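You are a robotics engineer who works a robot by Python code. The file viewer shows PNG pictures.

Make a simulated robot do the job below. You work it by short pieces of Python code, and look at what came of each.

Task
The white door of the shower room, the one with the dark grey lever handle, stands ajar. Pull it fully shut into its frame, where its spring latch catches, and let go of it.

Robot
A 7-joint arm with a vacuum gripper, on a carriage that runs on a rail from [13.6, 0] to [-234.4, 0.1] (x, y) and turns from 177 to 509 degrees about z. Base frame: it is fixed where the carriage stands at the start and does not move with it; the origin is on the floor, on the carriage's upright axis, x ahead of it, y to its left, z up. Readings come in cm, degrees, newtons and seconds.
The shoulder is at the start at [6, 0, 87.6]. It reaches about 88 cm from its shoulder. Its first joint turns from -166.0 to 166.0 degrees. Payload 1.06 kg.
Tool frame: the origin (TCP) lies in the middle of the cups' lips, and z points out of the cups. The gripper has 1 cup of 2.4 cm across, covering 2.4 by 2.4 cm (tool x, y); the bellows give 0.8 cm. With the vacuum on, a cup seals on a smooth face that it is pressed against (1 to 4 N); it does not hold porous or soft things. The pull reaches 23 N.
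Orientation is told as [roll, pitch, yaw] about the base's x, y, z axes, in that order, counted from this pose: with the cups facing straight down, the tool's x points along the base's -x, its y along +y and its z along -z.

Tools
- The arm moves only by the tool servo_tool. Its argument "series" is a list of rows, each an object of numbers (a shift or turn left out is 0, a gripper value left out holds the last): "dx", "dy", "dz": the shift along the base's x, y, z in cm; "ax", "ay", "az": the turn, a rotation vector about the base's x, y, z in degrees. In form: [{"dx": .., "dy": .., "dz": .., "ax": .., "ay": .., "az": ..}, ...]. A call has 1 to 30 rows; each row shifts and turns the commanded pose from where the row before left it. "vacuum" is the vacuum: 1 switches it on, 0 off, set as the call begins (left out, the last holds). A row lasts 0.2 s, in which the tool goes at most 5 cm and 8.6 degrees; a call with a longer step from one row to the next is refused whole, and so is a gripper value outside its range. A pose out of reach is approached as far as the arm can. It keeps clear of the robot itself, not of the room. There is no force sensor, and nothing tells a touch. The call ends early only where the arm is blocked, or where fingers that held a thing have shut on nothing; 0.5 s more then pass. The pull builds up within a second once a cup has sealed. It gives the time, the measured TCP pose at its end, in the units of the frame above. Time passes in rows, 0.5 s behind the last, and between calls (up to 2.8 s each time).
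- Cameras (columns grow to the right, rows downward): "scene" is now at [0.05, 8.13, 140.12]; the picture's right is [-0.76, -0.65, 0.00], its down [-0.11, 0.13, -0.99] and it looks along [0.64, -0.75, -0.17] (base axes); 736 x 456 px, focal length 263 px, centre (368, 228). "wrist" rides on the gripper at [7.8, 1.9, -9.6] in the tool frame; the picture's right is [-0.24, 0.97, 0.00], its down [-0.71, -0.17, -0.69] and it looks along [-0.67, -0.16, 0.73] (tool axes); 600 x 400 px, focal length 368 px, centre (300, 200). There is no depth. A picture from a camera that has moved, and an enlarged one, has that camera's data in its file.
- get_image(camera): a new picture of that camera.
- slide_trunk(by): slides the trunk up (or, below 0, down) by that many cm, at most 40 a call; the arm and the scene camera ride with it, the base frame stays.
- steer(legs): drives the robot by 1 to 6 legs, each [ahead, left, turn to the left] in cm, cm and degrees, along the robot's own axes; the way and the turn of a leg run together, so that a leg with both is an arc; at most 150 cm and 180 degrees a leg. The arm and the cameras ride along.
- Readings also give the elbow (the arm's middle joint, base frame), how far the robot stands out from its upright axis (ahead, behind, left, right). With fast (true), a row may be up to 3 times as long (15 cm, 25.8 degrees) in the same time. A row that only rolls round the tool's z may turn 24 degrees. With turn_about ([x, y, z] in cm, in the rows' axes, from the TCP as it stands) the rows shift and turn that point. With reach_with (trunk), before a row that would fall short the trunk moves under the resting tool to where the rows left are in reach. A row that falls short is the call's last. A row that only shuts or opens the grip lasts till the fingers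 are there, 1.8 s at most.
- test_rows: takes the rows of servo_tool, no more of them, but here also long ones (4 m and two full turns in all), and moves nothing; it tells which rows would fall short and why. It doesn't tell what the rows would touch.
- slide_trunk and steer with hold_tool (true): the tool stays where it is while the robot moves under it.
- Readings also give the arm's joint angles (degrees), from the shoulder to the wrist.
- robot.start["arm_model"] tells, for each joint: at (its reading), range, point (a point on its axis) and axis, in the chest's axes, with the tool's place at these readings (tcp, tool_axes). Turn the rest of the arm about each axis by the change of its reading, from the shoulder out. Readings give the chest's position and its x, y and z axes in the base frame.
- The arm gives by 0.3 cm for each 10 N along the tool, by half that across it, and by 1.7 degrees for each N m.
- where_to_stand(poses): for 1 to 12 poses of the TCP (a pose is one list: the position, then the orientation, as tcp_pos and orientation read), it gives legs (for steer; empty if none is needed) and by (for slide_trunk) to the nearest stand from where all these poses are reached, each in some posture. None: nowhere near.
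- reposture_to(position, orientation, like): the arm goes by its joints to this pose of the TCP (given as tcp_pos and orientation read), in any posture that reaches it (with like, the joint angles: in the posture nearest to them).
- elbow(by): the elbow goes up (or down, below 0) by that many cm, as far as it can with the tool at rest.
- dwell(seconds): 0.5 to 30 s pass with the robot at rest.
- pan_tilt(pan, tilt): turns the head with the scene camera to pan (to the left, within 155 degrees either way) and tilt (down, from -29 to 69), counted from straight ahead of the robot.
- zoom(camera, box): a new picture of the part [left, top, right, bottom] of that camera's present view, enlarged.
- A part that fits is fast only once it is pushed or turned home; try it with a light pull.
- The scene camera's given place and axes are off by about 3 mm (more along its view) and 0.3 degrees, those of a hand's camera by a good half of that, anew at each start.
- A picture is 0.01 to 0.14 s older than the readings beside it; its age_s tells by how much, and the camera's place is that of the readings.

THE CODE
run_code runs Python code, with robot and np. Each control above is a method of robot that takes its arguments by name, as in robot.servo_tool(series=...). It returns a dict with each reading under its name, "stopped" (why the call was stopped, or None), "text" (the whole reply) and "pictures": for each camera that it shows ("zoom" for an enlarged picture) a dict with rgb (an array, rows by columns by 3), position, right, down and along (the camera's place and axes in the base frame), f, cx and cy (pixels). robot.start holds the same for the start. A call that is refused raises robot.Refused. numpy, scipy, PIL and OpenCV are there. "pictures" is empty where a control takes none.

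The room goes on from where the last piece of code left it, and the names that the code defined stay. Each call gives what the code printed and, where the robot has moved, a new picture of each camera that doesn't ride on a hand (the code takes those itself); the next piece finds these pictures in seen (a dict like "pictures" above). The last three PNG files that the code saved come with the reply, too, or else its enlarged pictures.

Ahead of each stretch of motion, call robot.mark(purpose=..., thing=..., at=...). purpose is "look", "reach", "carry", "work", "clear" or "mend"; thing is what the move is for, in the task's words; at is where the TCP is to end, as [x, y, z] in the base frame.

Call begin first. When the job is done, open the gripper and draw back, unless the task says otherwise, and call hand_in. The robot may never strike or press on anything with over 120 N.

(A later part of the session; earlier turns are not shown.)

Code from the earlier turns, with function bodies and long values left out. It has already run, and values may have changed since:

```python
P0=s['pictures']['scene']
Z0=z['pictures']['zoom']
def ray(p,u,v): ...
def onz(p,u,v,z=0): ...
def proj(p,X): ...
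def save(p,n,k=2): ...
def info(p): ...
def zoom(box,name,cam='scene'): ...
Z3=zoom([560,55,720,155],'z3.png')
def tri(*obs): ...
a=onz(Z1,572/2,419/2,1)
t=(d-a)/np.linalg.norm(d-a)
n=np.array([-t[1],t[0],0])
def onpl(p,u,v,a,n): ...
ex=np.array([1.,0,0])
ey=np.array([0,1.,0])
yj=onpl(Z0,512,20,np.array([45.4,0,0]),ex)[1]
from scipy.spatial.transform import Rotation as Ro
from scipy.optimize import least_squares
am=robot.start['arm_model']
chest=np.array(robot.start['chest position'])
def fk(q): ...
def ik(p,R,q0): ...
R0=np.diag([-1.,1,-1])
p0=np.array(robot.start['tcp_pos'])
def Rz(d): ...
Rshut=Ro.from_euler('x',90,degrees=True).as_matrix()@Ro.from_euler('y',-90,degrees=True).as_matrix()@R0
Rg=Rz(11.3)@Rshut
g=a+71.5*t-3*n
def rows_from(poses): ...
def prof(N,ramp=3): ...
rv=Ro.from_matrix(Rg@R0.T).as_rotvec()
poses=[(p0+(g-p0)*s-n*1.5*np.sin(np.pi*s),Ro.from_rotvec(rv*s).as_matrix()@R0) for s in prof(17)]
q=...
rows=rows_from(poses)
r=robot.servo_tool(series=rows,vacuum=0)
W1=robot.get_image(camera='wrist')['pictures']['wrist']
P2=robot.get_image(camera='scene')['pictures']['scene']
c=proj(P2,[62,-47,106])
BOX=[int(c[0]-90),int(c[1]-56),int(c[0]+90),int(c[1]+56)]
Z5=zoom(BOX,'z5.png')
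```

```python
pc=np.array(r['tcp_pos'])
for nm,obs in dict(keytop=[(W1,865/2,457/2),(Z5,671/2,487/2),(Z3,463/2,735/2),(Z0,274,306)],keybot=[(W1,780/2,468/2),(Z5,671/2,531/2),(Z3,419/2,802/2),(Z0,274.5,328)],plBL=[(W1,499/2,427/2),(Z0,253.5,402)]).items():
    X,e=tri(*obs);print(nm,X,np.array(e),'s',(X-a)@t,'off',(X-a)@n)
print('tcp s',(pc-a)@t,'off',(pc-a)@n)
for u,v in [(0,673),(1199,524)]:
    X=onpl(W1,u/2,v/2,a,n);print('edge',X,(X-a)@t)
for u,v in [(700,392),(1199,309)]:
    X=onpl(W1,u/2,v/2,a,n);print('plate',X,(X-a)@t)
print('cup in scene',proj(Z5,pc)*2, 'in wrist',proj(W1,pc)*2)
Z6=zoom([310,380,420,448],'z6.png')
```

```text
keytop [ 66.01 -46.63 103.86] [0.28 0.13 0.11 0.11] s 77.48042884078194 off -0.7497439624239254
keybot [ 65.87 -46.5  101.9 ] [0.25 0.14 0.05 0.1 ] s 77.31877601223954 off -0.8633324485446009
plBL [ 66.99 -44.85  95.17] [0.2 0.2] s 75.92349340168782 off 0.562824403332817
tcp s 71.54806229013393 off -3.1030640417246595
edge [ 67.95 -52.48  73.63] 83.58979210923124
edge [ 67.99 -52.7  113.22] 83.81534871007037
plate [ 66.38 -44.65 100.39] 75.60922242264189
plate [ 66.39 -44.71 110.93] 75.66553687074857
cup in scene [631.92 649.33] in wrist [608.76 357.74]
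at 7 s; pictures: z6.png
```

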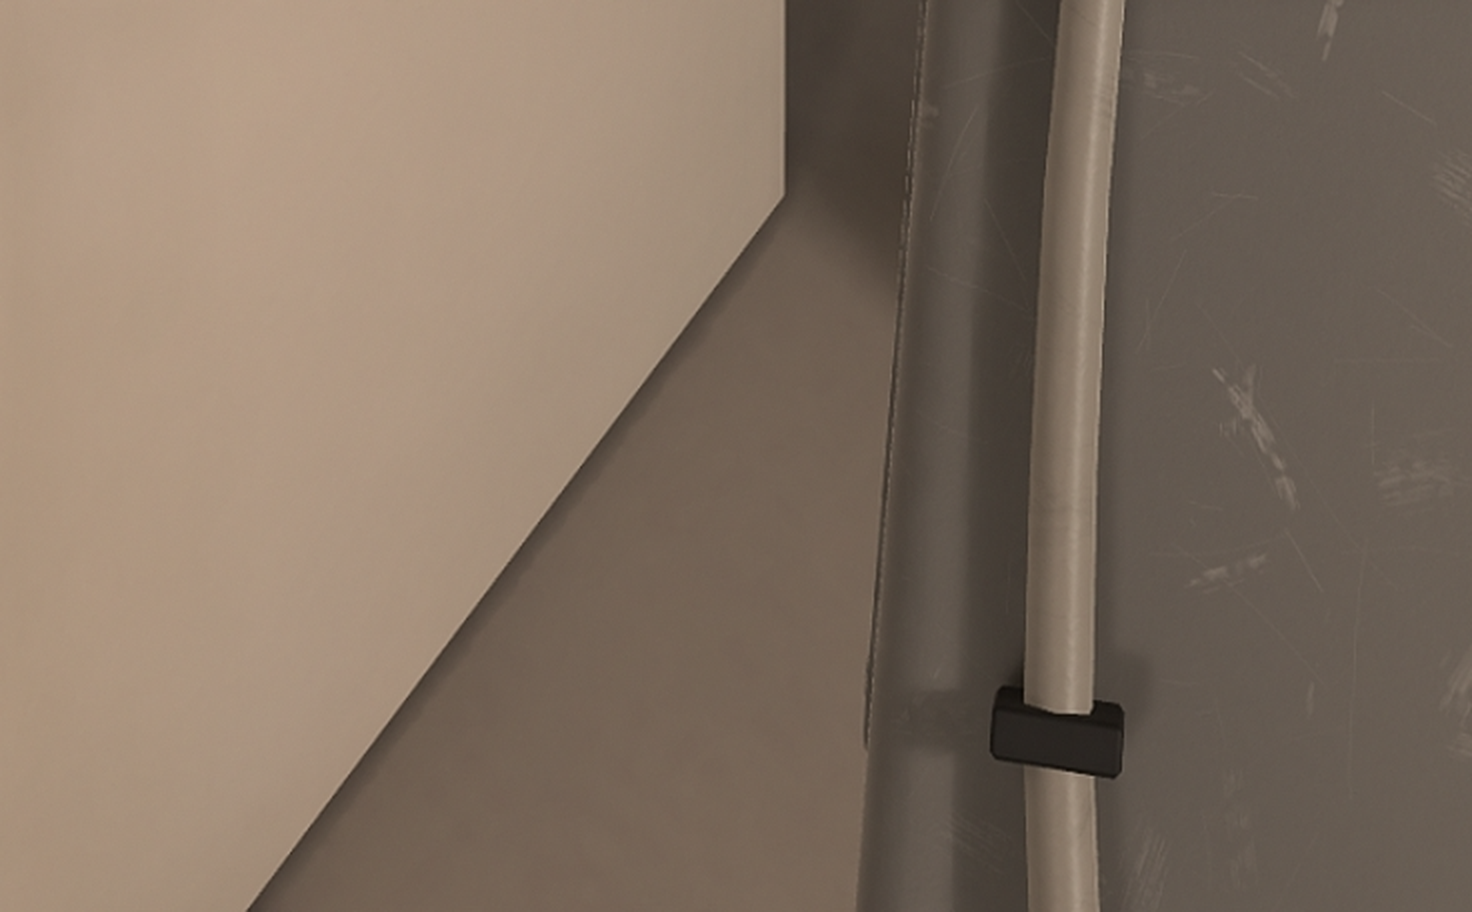

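```python
print(onz(Z6,785/2,196/2,1))
robot.mark(purpose='reach',thing='white door of the shower room',at=(g+3.8*n).tolist())
steps=[0.9,1.0,0.8,0.6,0.5]
r=robot.servo_tool(series=[dict(dx=float(n[0]*s),dy=float(n[1]*s)) for s in steps],vacuum=1);print(r['text'])
W2=robot.get_image(camera='wrist')['pictures']['wrist'];save(W2,'w2.png')
Z7=zoom(BOX,'z7.png')
```

```text
[ 68.11 -52.11   1.  ]
t: 8.1
tcp_pos: [66.31, -40.52, 98.99]
orientation: [89.9, -0.1, -78.5]
joint angles: [47.4, 46.3, 0.0, 64.2, 101.9, 60.9, -23.7]
elbow: [23.79, -19.49, 107.83]
joints allow a turn about the tool's z of: [190.0, -150.0]
trunk travel left (down, up): [-28.3, 30.7]
robot x, y, heading: [0.05, -0.01, 0.1]
stands out: [66.6, 255.4, 22.5, 50.1]
chest position: [0.03, 0.06, 87.45]
chest axes: [[1.0, -0.0001, 0.0], [0.0001, 1.0, 0.0001], [0.0, -0.0001, 1.0]]
head pan, tilt: [-42.0, 24.0]
at 8 s; pictures: scene, w2.png, z7.png
```

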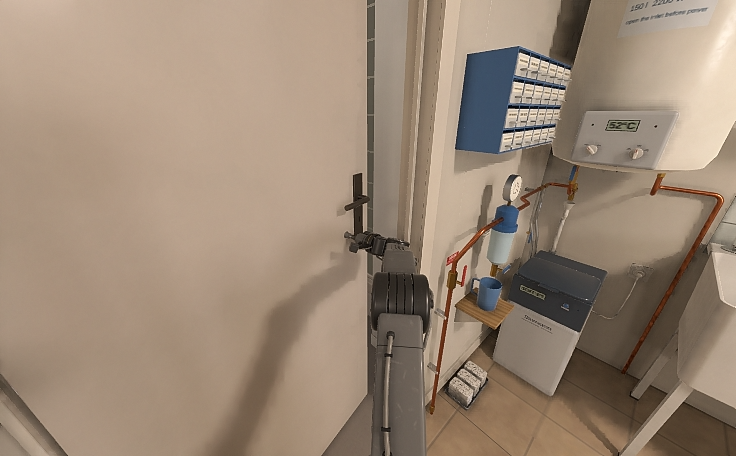

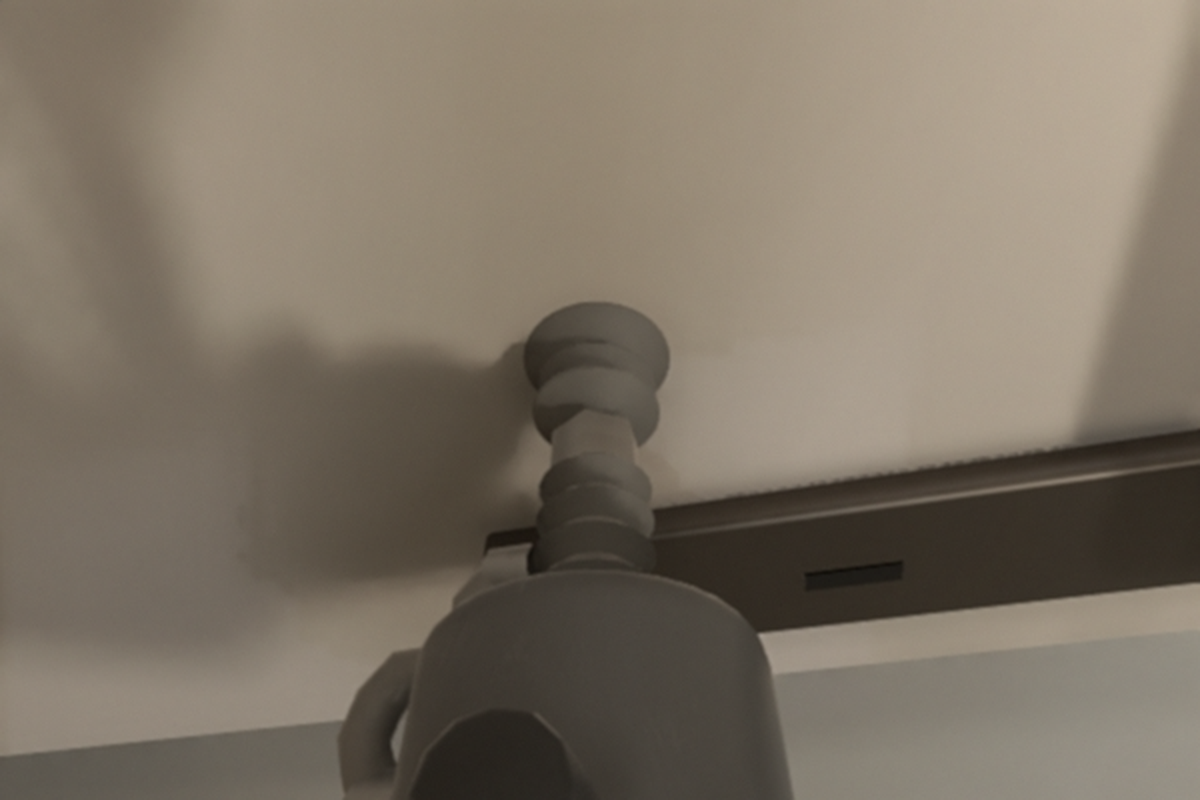

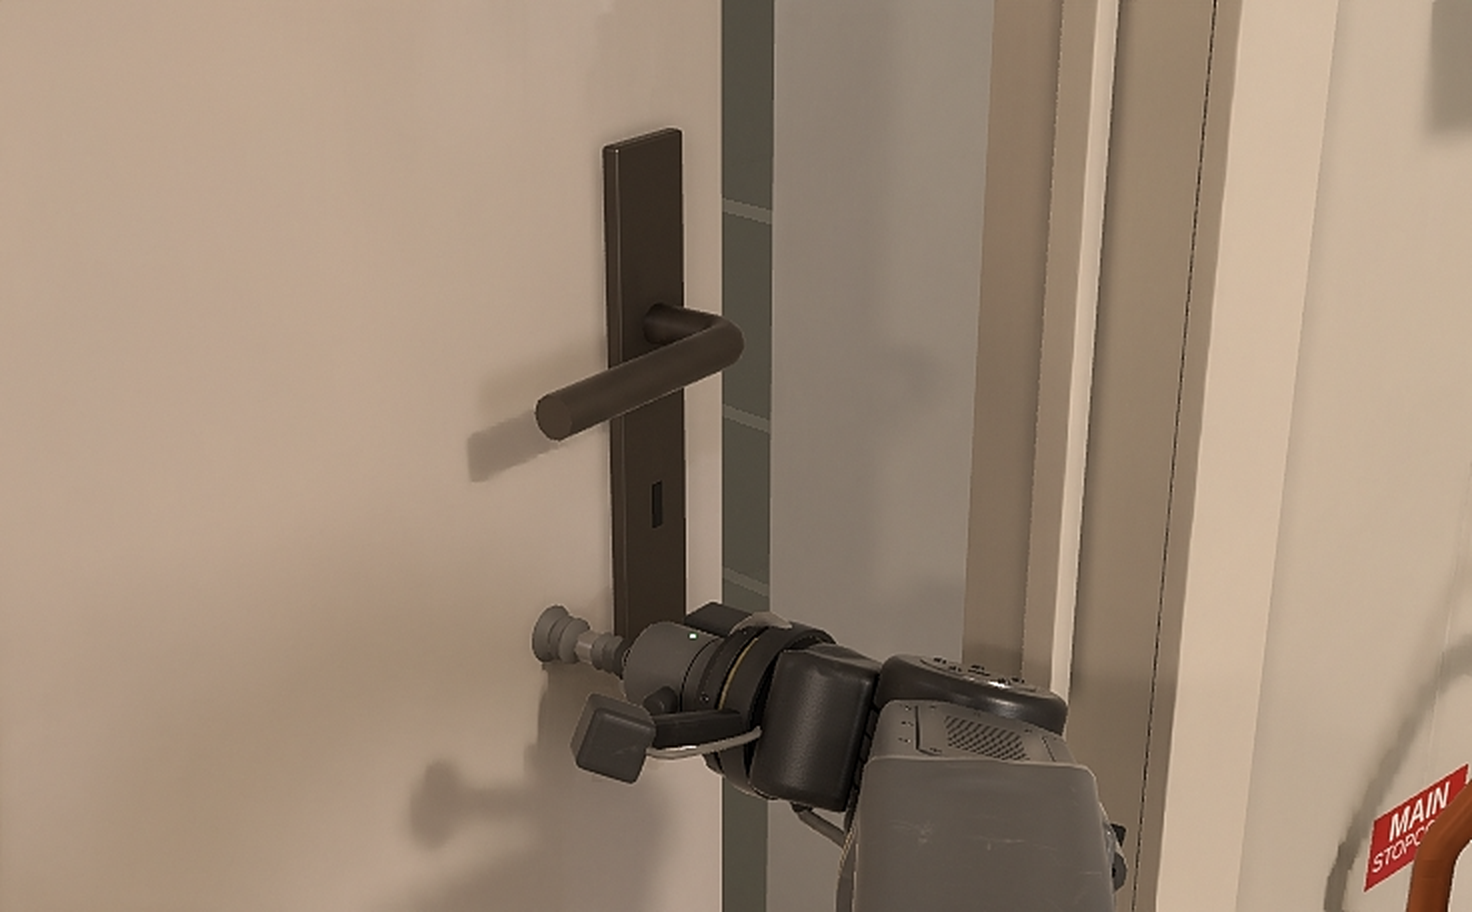

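```python
print({k:v for k,v in r.items() if k not in ('text','pictures')}.keys())
W3=robot.get_image(camera='wrist')['pictures']['wrist'];save(W3,'w3.png')
Z8=zoom(BOX,'z8.png')
Z9=zoom([328,218,388,255],'z9.png')
```

```text
dict_keys(['stopped', 't', 'tcp_pos', 'orientation', 'joint angles', 'elbow', "joints allow a turn about the tool's z of", 'trunk travel left (down, up)', 'robot x, y, heading', 'stands out', 'chest position', 'chest axes', 'head pan, tilt'])
at 8 s; pictures: w3.png, z8.png, z9.png
```

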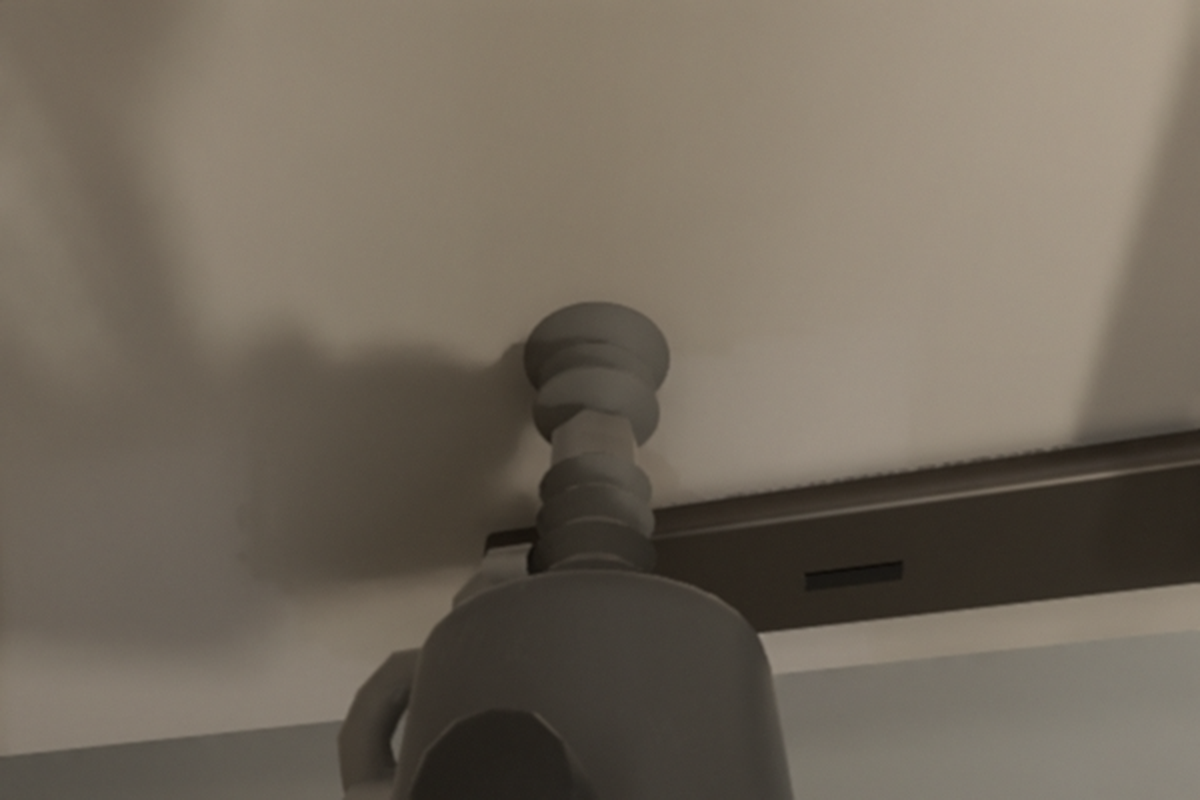

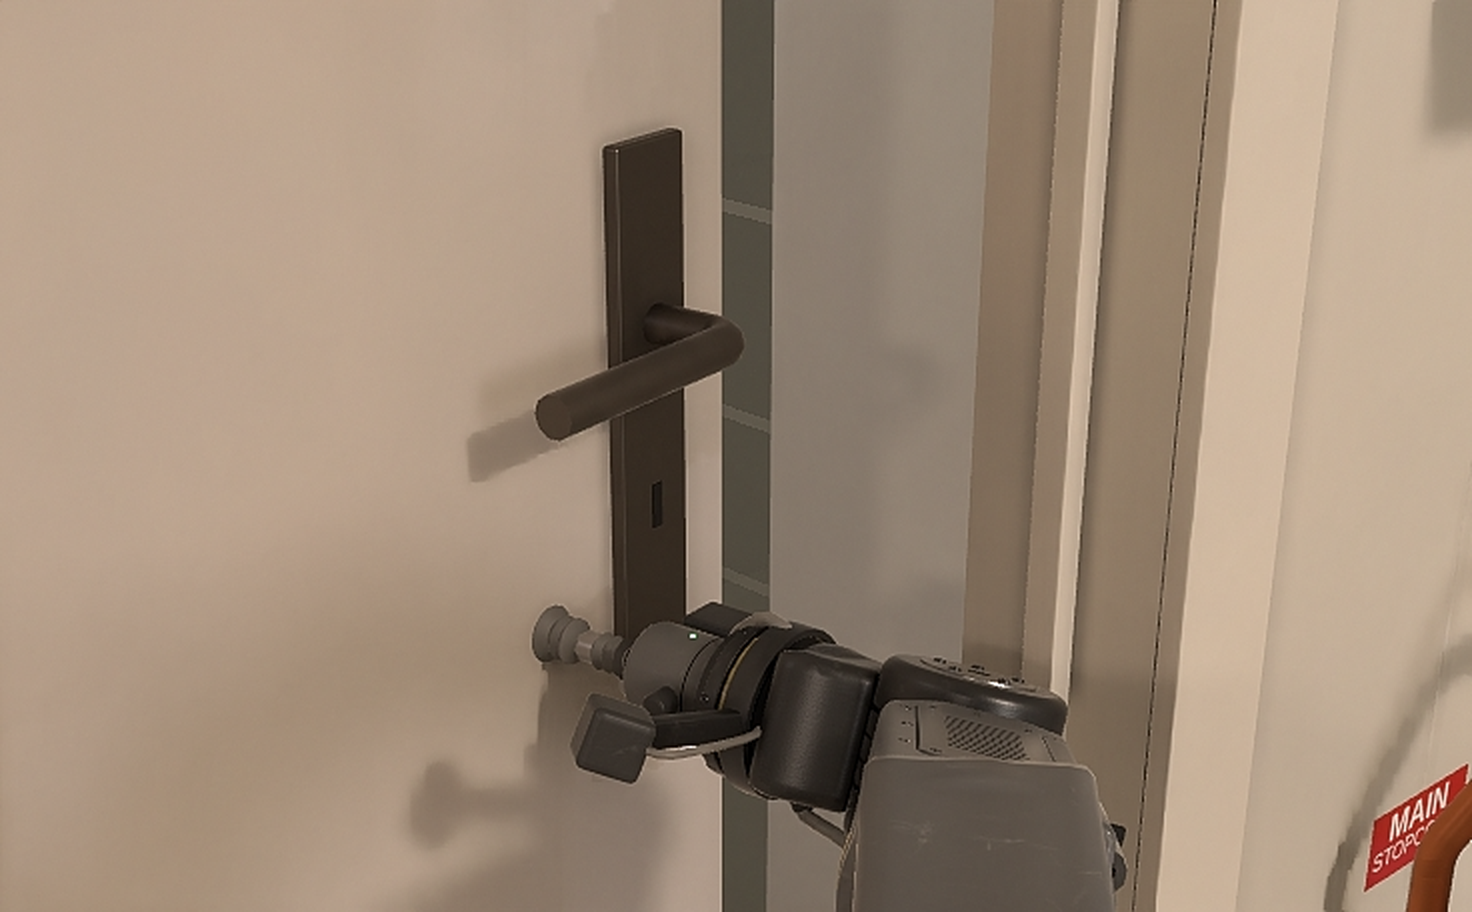

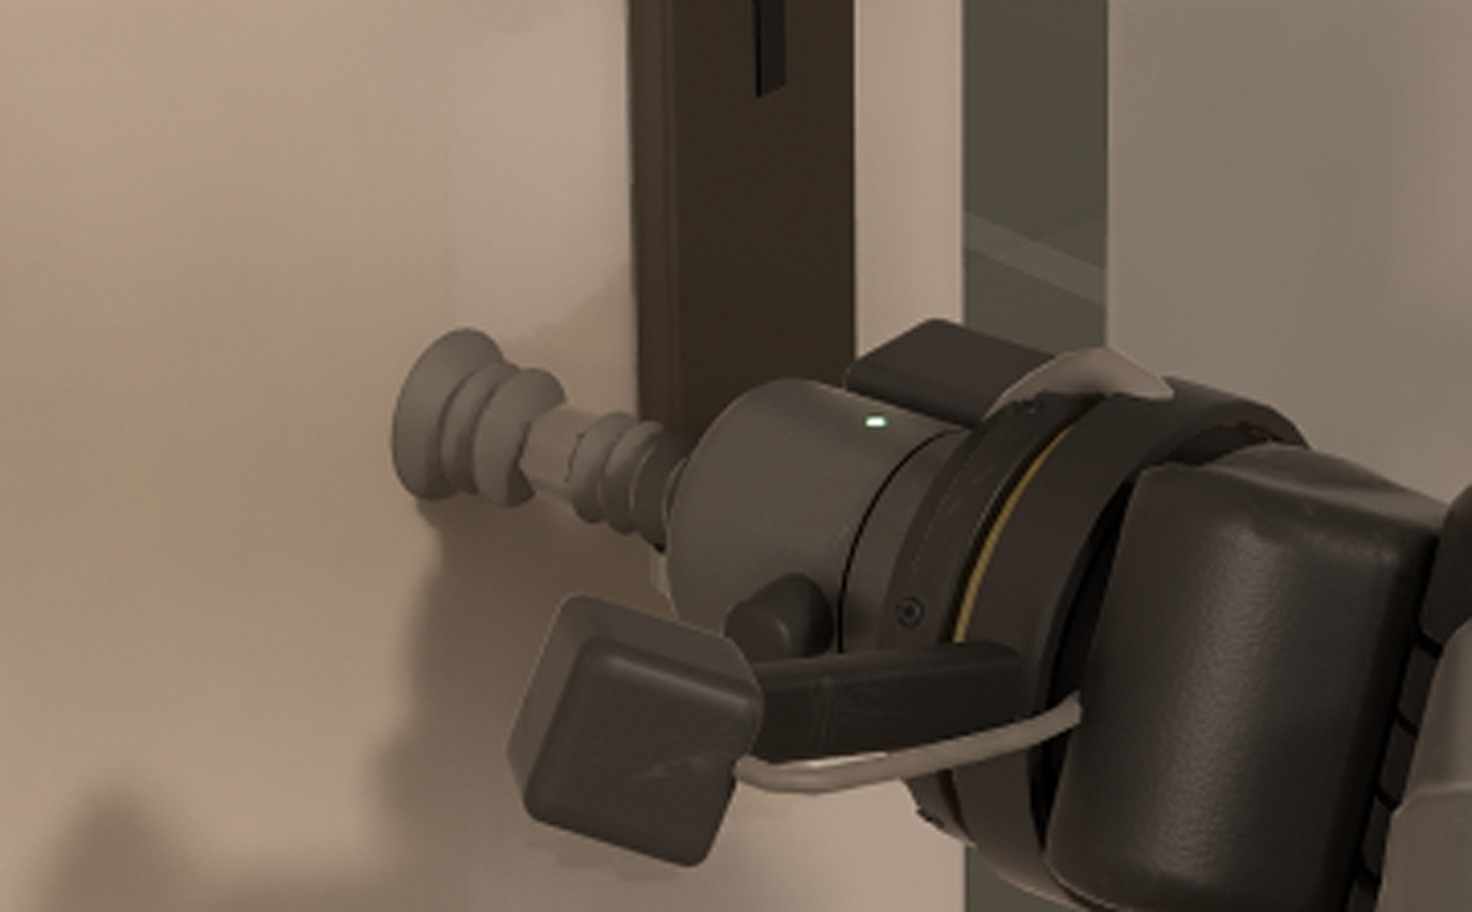

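```python
H=np.array([55.7,30.8,99.0])
pcmd=g+3.8*n
def arc(th): return (H+Rz(-th)@(pcmd-H),Rz(-th*11.3/11.95)@Rg)
print(arc(11.95)[0])
robot.mark(purpose='work',thing='white door of the shower room',at=arc(12.2)[0].tolist())
ths=np.cumsum([0,0.15,0.35,0.5,0.5,0.35,0.15])
r=robot.servo_tool(series=rows_from([arc(x) for x in ths]));print(r['text'],arc(ths[-1])[0])
W4=robot.get_image(camera='wrist')['pictures']['wrist'];save(W4,'w4.png')
Z10=zoom(BOX,'z10.png')
```

```text
[ 51.37 -41.13  99.  ]
t: 9.8
tcp_pos: [63.78, -40.74, 98.94]
orientation: [90.0, 0.0, -80.4]
joint angles: [49.1, 42.4, 0.1, 71.2, 103.6, 61.5, -27.2]
elbow: [22.53, -18.84, 109.74]
joints allow a turn about the tool's z of: [200.0, -150.0]
trunk travel left (down, up): [-28.3, 30.7]
robot x, y, heading: [0.05, -0.01, 0.1]
stands out: [64.1, 255.4, 22.5, 49.8]
chest position: [0.03, 0.05, 87.45]
chest axes: [[1.0, -0.0001, 0.0], [0.0001, 1.0, 0.0002], [0.0, -0.0002, 1.0]]
head pan, tilt: [-42.0, 24.0] [ 63.86 -40.79  99.  ]
at 10 s; pictures: scene, w4.png, z10.png
```

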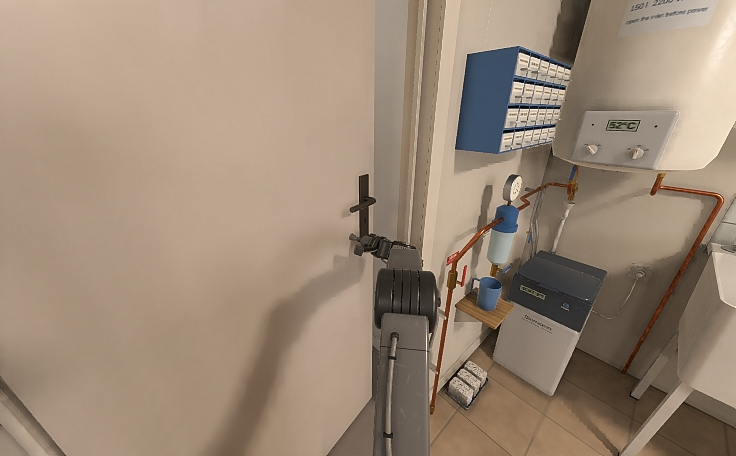

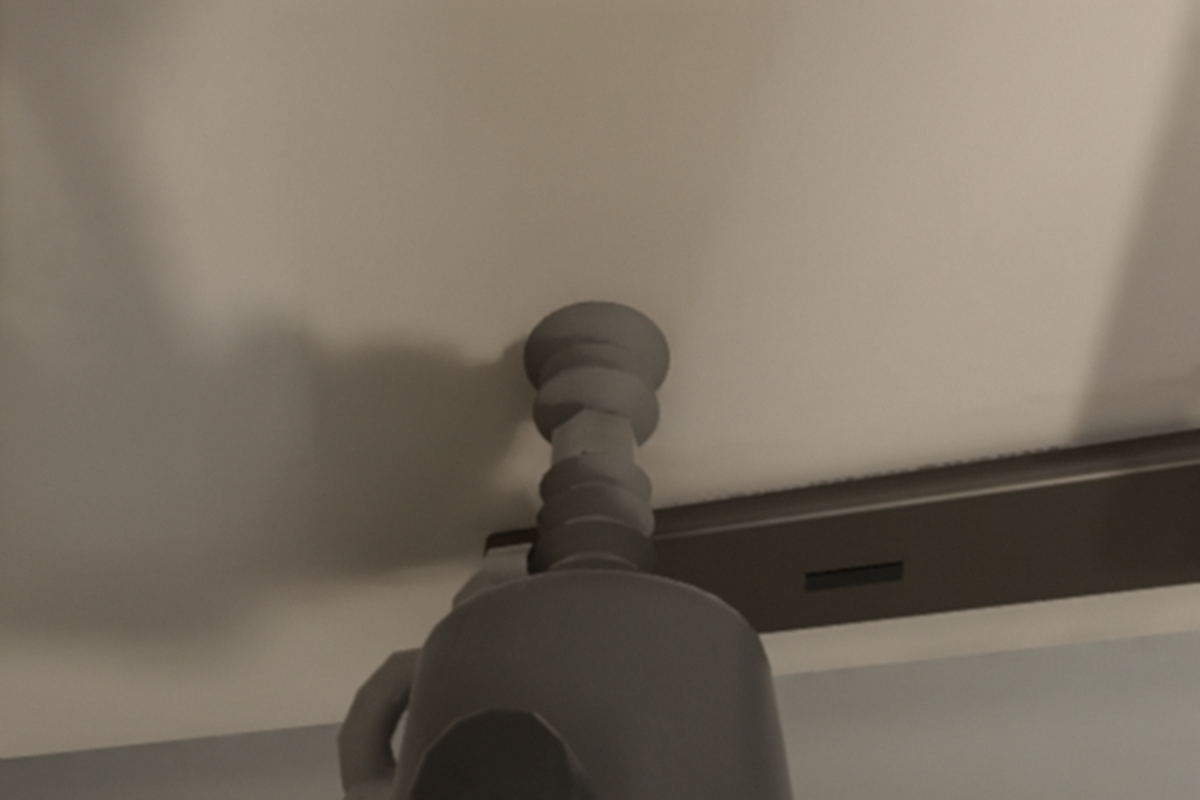

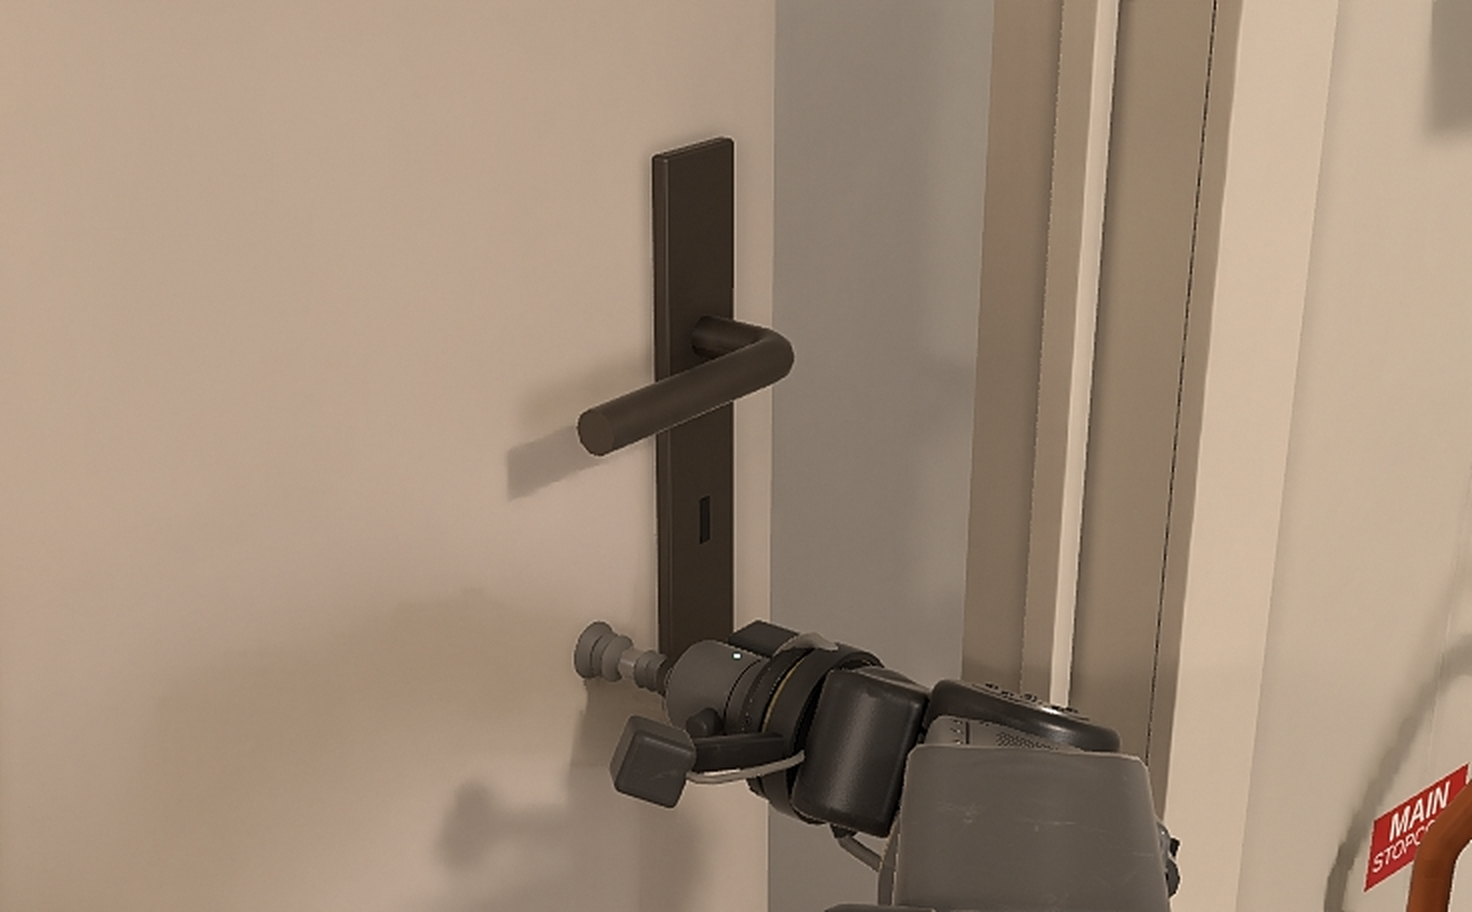

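```python
w=np.array([0.25,0.5,0.75]+[0.9]*7+[0.75,0.6,0.5,0.35,0.2]);w*=10.2/w.sum()
ths=2+np.r_[0,np.cumsum(w)]
r=robot.servo_tool(series=rows_from([arc(x) for x in ths]));print(r['text'],arc(ths[-1])[0])
W5=robot.get_image(camera='wrist')['pictures']['wrist'];save(W5,'w5.png')
Z11=zoom(BOX,'z11.png')
```

```text
t: 12.6
tcp_pos: [53.15, -41.09, 99.05]
orientation: [90.2, -0.1, -88.6]
joint angles: [55.4, 27.9, -1.7, 95.7, 109.5, 64.6, -37.9]
elbow: [16.79, -15.71, 115.28]
joints allow a turn about the tool's z of: [210.0, -130.0]
trunk travel left (down, up): [-28.3, 30.7]
robot x, y, heading: [0.06, -0.01, 0.1]
stands out: [52.3, 255.4, 22.6, 47.1]
chest position: [0.04, 0.08, 87.45]
chest axes: [[1.0, 0.0003, 0.0001], [-0.0003, 1.0, -0.0001], [-0.0001, 0.0001, 1.0]]
head pan, tilt: [-42.0, 24.0]
stopped in row 12: the arm was blocked; the commanded pose is now the measured one [ 51.06 -41.11  99.  ]
at 13 s; pictures: scene, w5.png, z11.png
```

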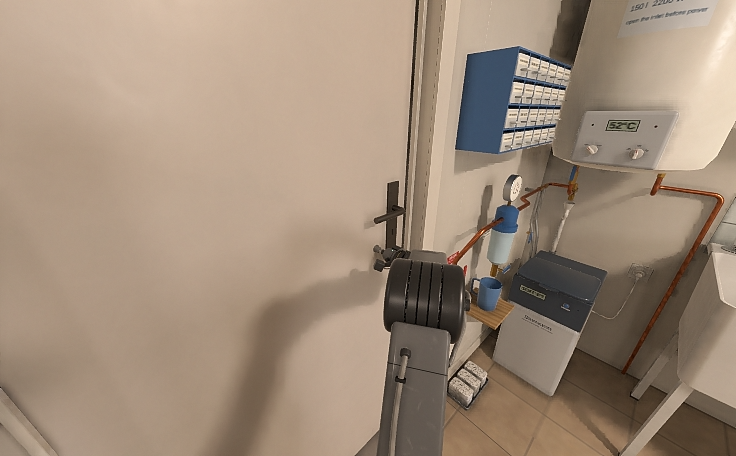

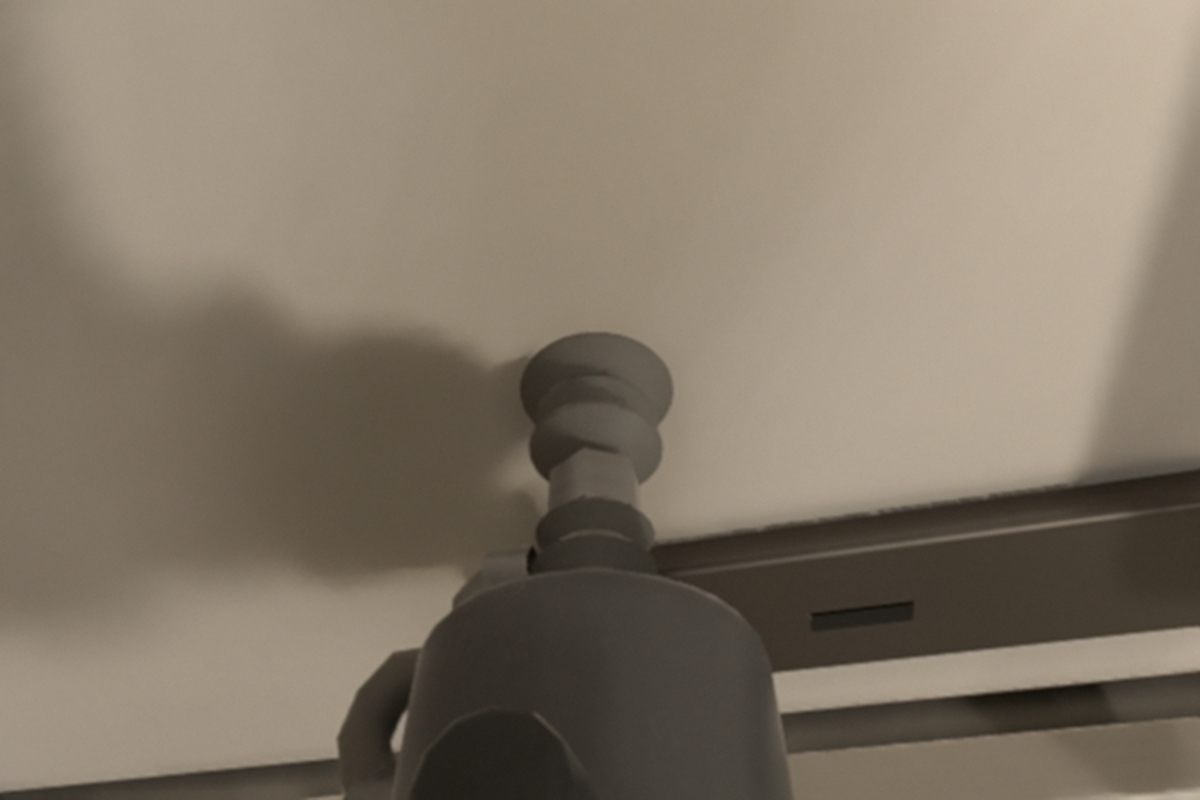

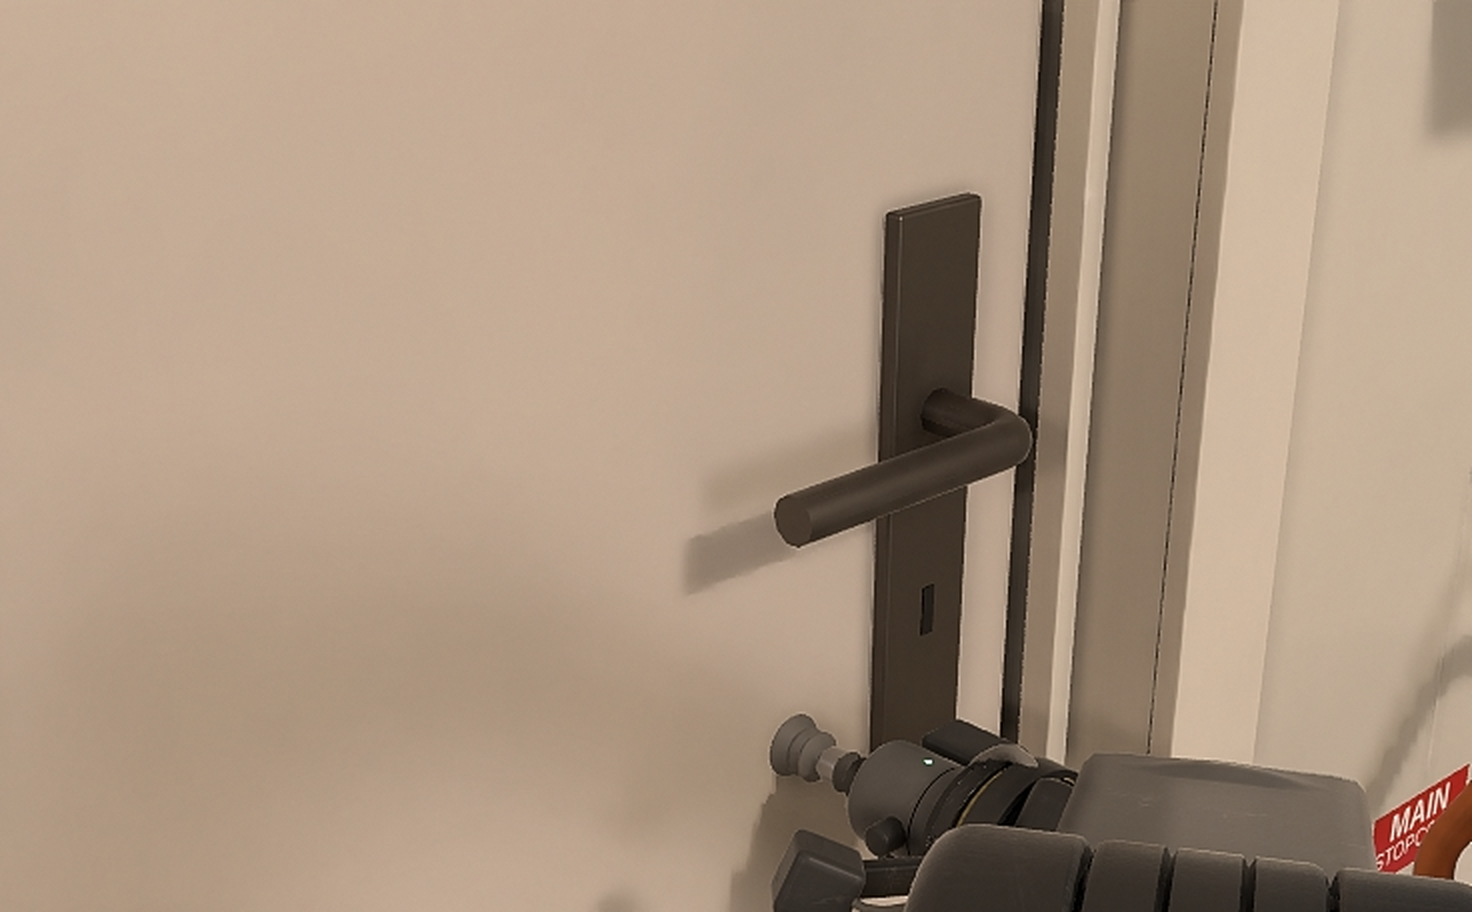

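```python
W6=robot.get_image(camera='wrist')['pictures']['wrist']
ZW=zoom([380,270,600,400],'zw.png','wrist')
Z12=zoom([380,185,450,228],'z12.png')
Z13=zoom([330,225,500,330],'z13.png')
# door angle from plate's top right corner
X0=onpl(Z5,696/2,131/2,a-0.8*n,n)
def ang(Z,u,v):
    return least_squares(lambda x:proj(Z,H+Rz(x[0]-11.35)@(X0-H))-np.array([u,v])/2,[5.]).x[0]
for Z,u,v in [(Z7,681,129),(Z10,733,139),(Z11,981,195)]:
    A=ang(Z,u,v);print(A,H+Rz(A-11.35)@(g+3*n-H))
print('edge',onpl(Z11,1043/2,0,np.array([0,-53.2,0]),ey),'stop far',onpl(Z11,1064/2,0,np.array([0,-52.4,0]),ey))
```

```text
11.921790536468158 [ 66.29 -40.52  99.  ]
9.893317431607494 [ 63.75 -40.85  99.  ]
0.6261735601237652 [ 52.11 -41.21  99.  ]
edge [ 52.67 -53.2  125.24] stop far [ 51.04 -52.4  125.51]
at 13 s; pictures: zw.png, z12.png, z13.png
```

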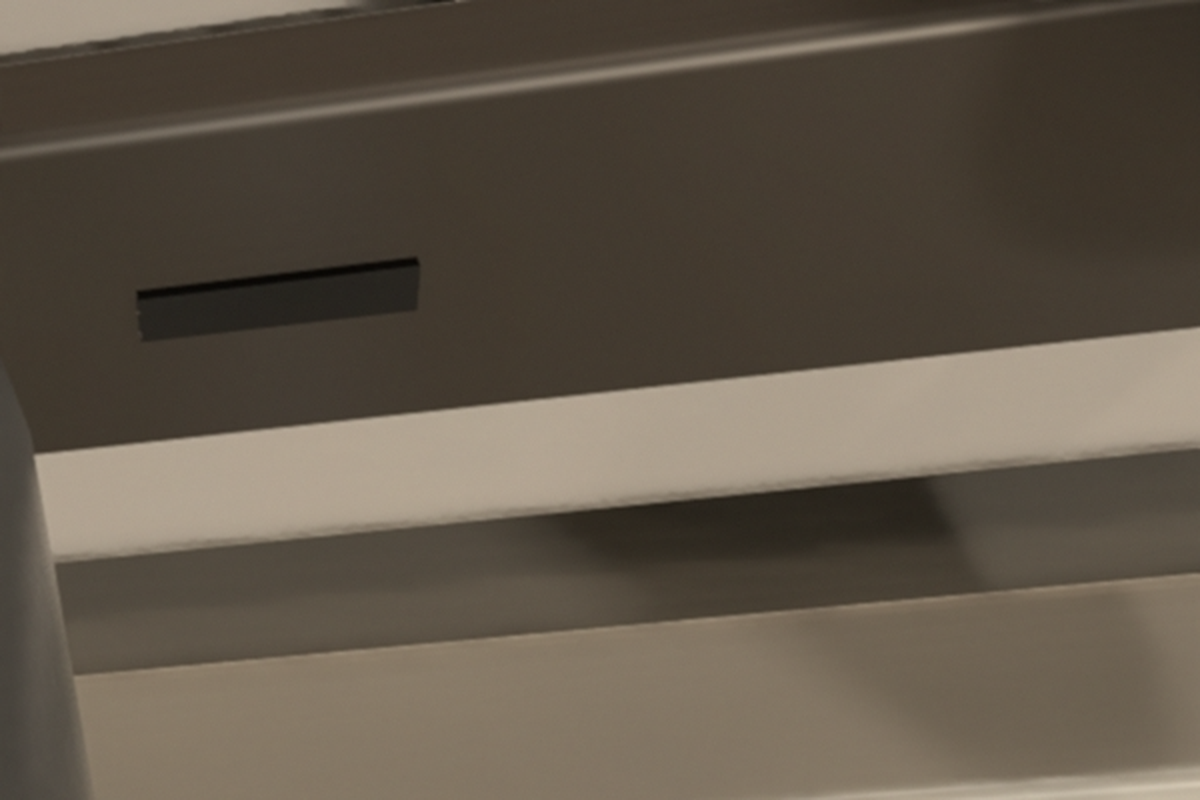

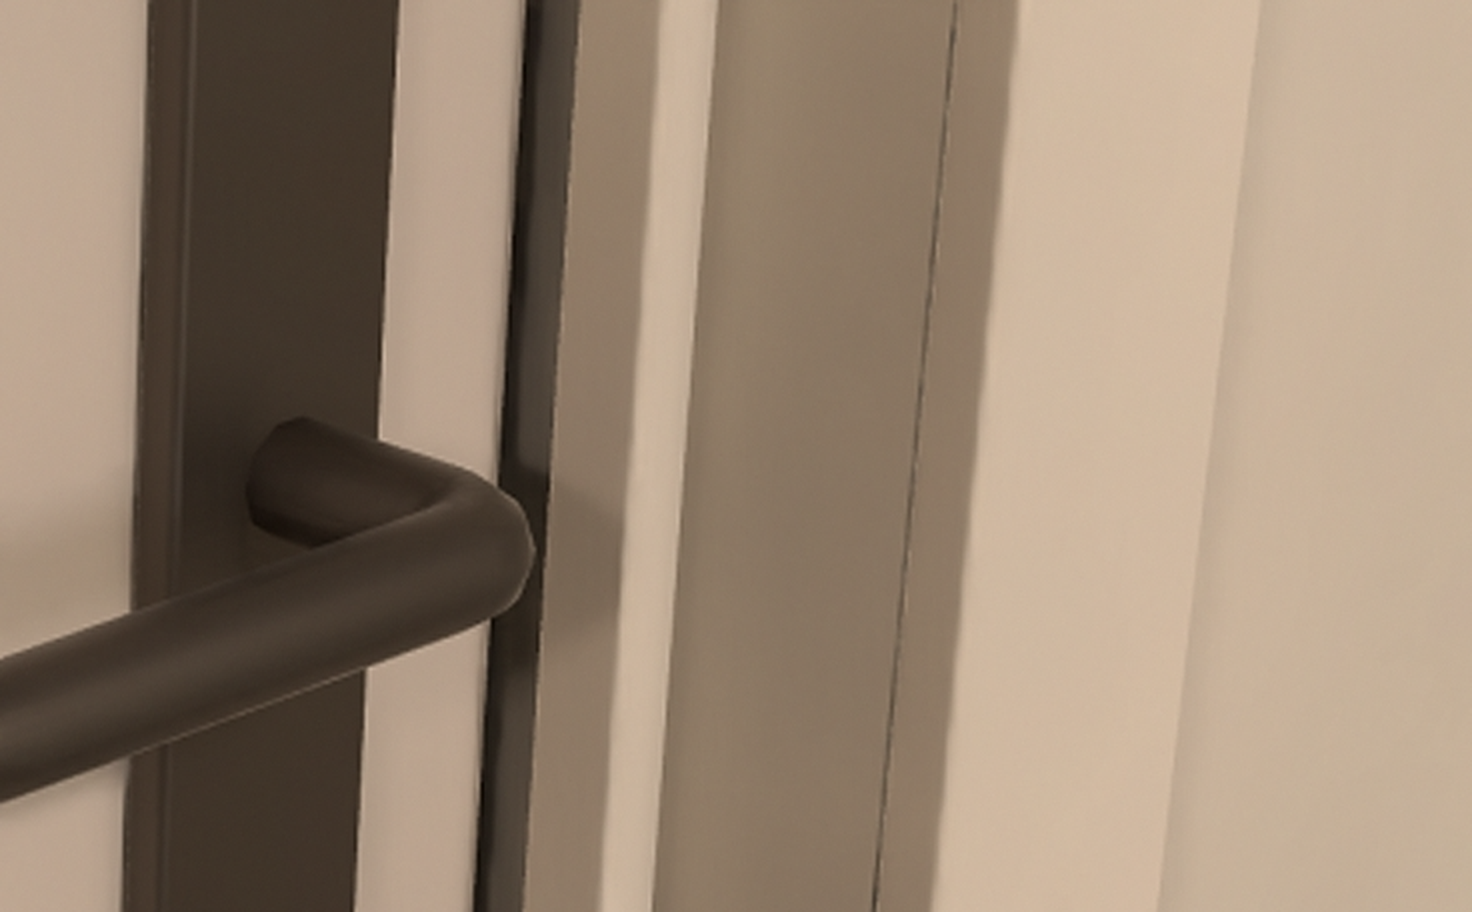

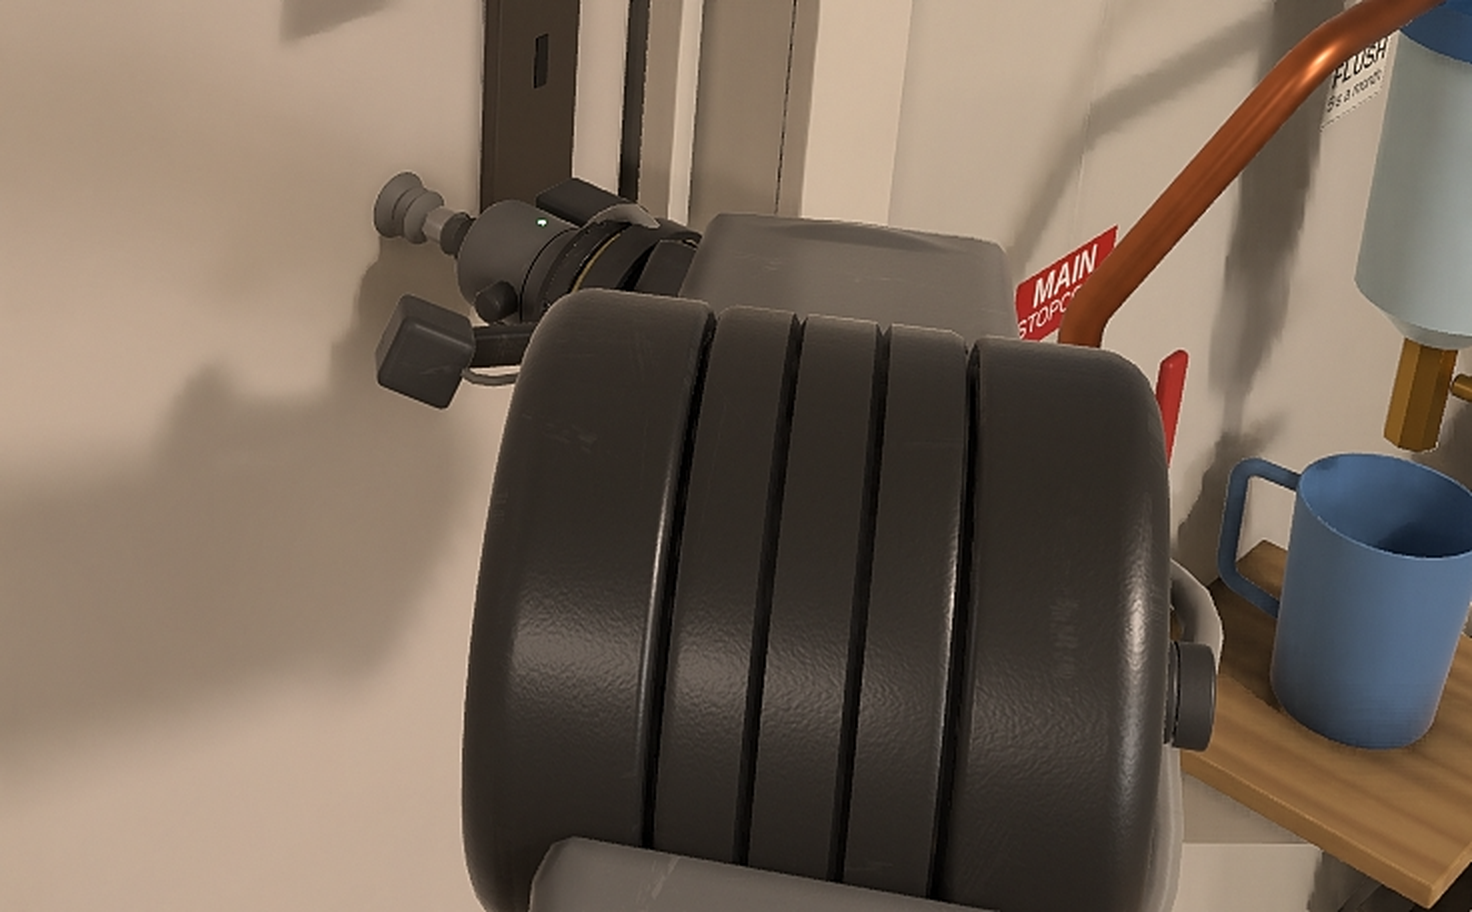

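```python
robot.mark(purpose='work',thing='white door of the shower room',at=[51.0,-41.12,99.0])
steps=np.array([0.25,0.3,0.3,0.25,0.25,0.2,0.2,0.2,0.2])
rows=[dict(dx=float(-s),dy=float(-0.03*s/steps.sum()),az=float(-1.2*s/steps.sum())) for s in steps]
r=robot.servo_tool(series=rows);print(r['text'])
W7=robot.get_image(camera='wrist')['pictures']['wrist'];save(W7,'w7.png')
Z14=zoom(BOX,'z14.png')
Z15=zoom([380,185,450,228],'z15.png')
```

```text
t: 14.6
tcp_pos: [51.75, -41.05, 98.95]
orientation: [90.1, -0.3, -89.2]
joint angles: [56.3, 26.2, -2.2, 98.5, 109.7, 65.5, -38.9]
elbow: [15.89, -14.74, 115.65]
joints allow a turn about the tool's z of: [210.0, -130.0]
trunk travel left (down, up): [-28.3, 30.7]
robot x, y, heading: [0.06, -0.01, 0.1]
stands out: [51.6, 255.4, 22.5, 46.7]
chest position: [0.12, 0.05, 87.59]
chest axes: [[1.0, 0.0002, -0.0013], [-0.0002, 1.0, 0.0001], [0.0013, -0.0001, 1.0]]
head pan, tilt: [-42.0, 24.0]
at 15 s; pictures: scene, w7.png, z14.png, z15.png
```

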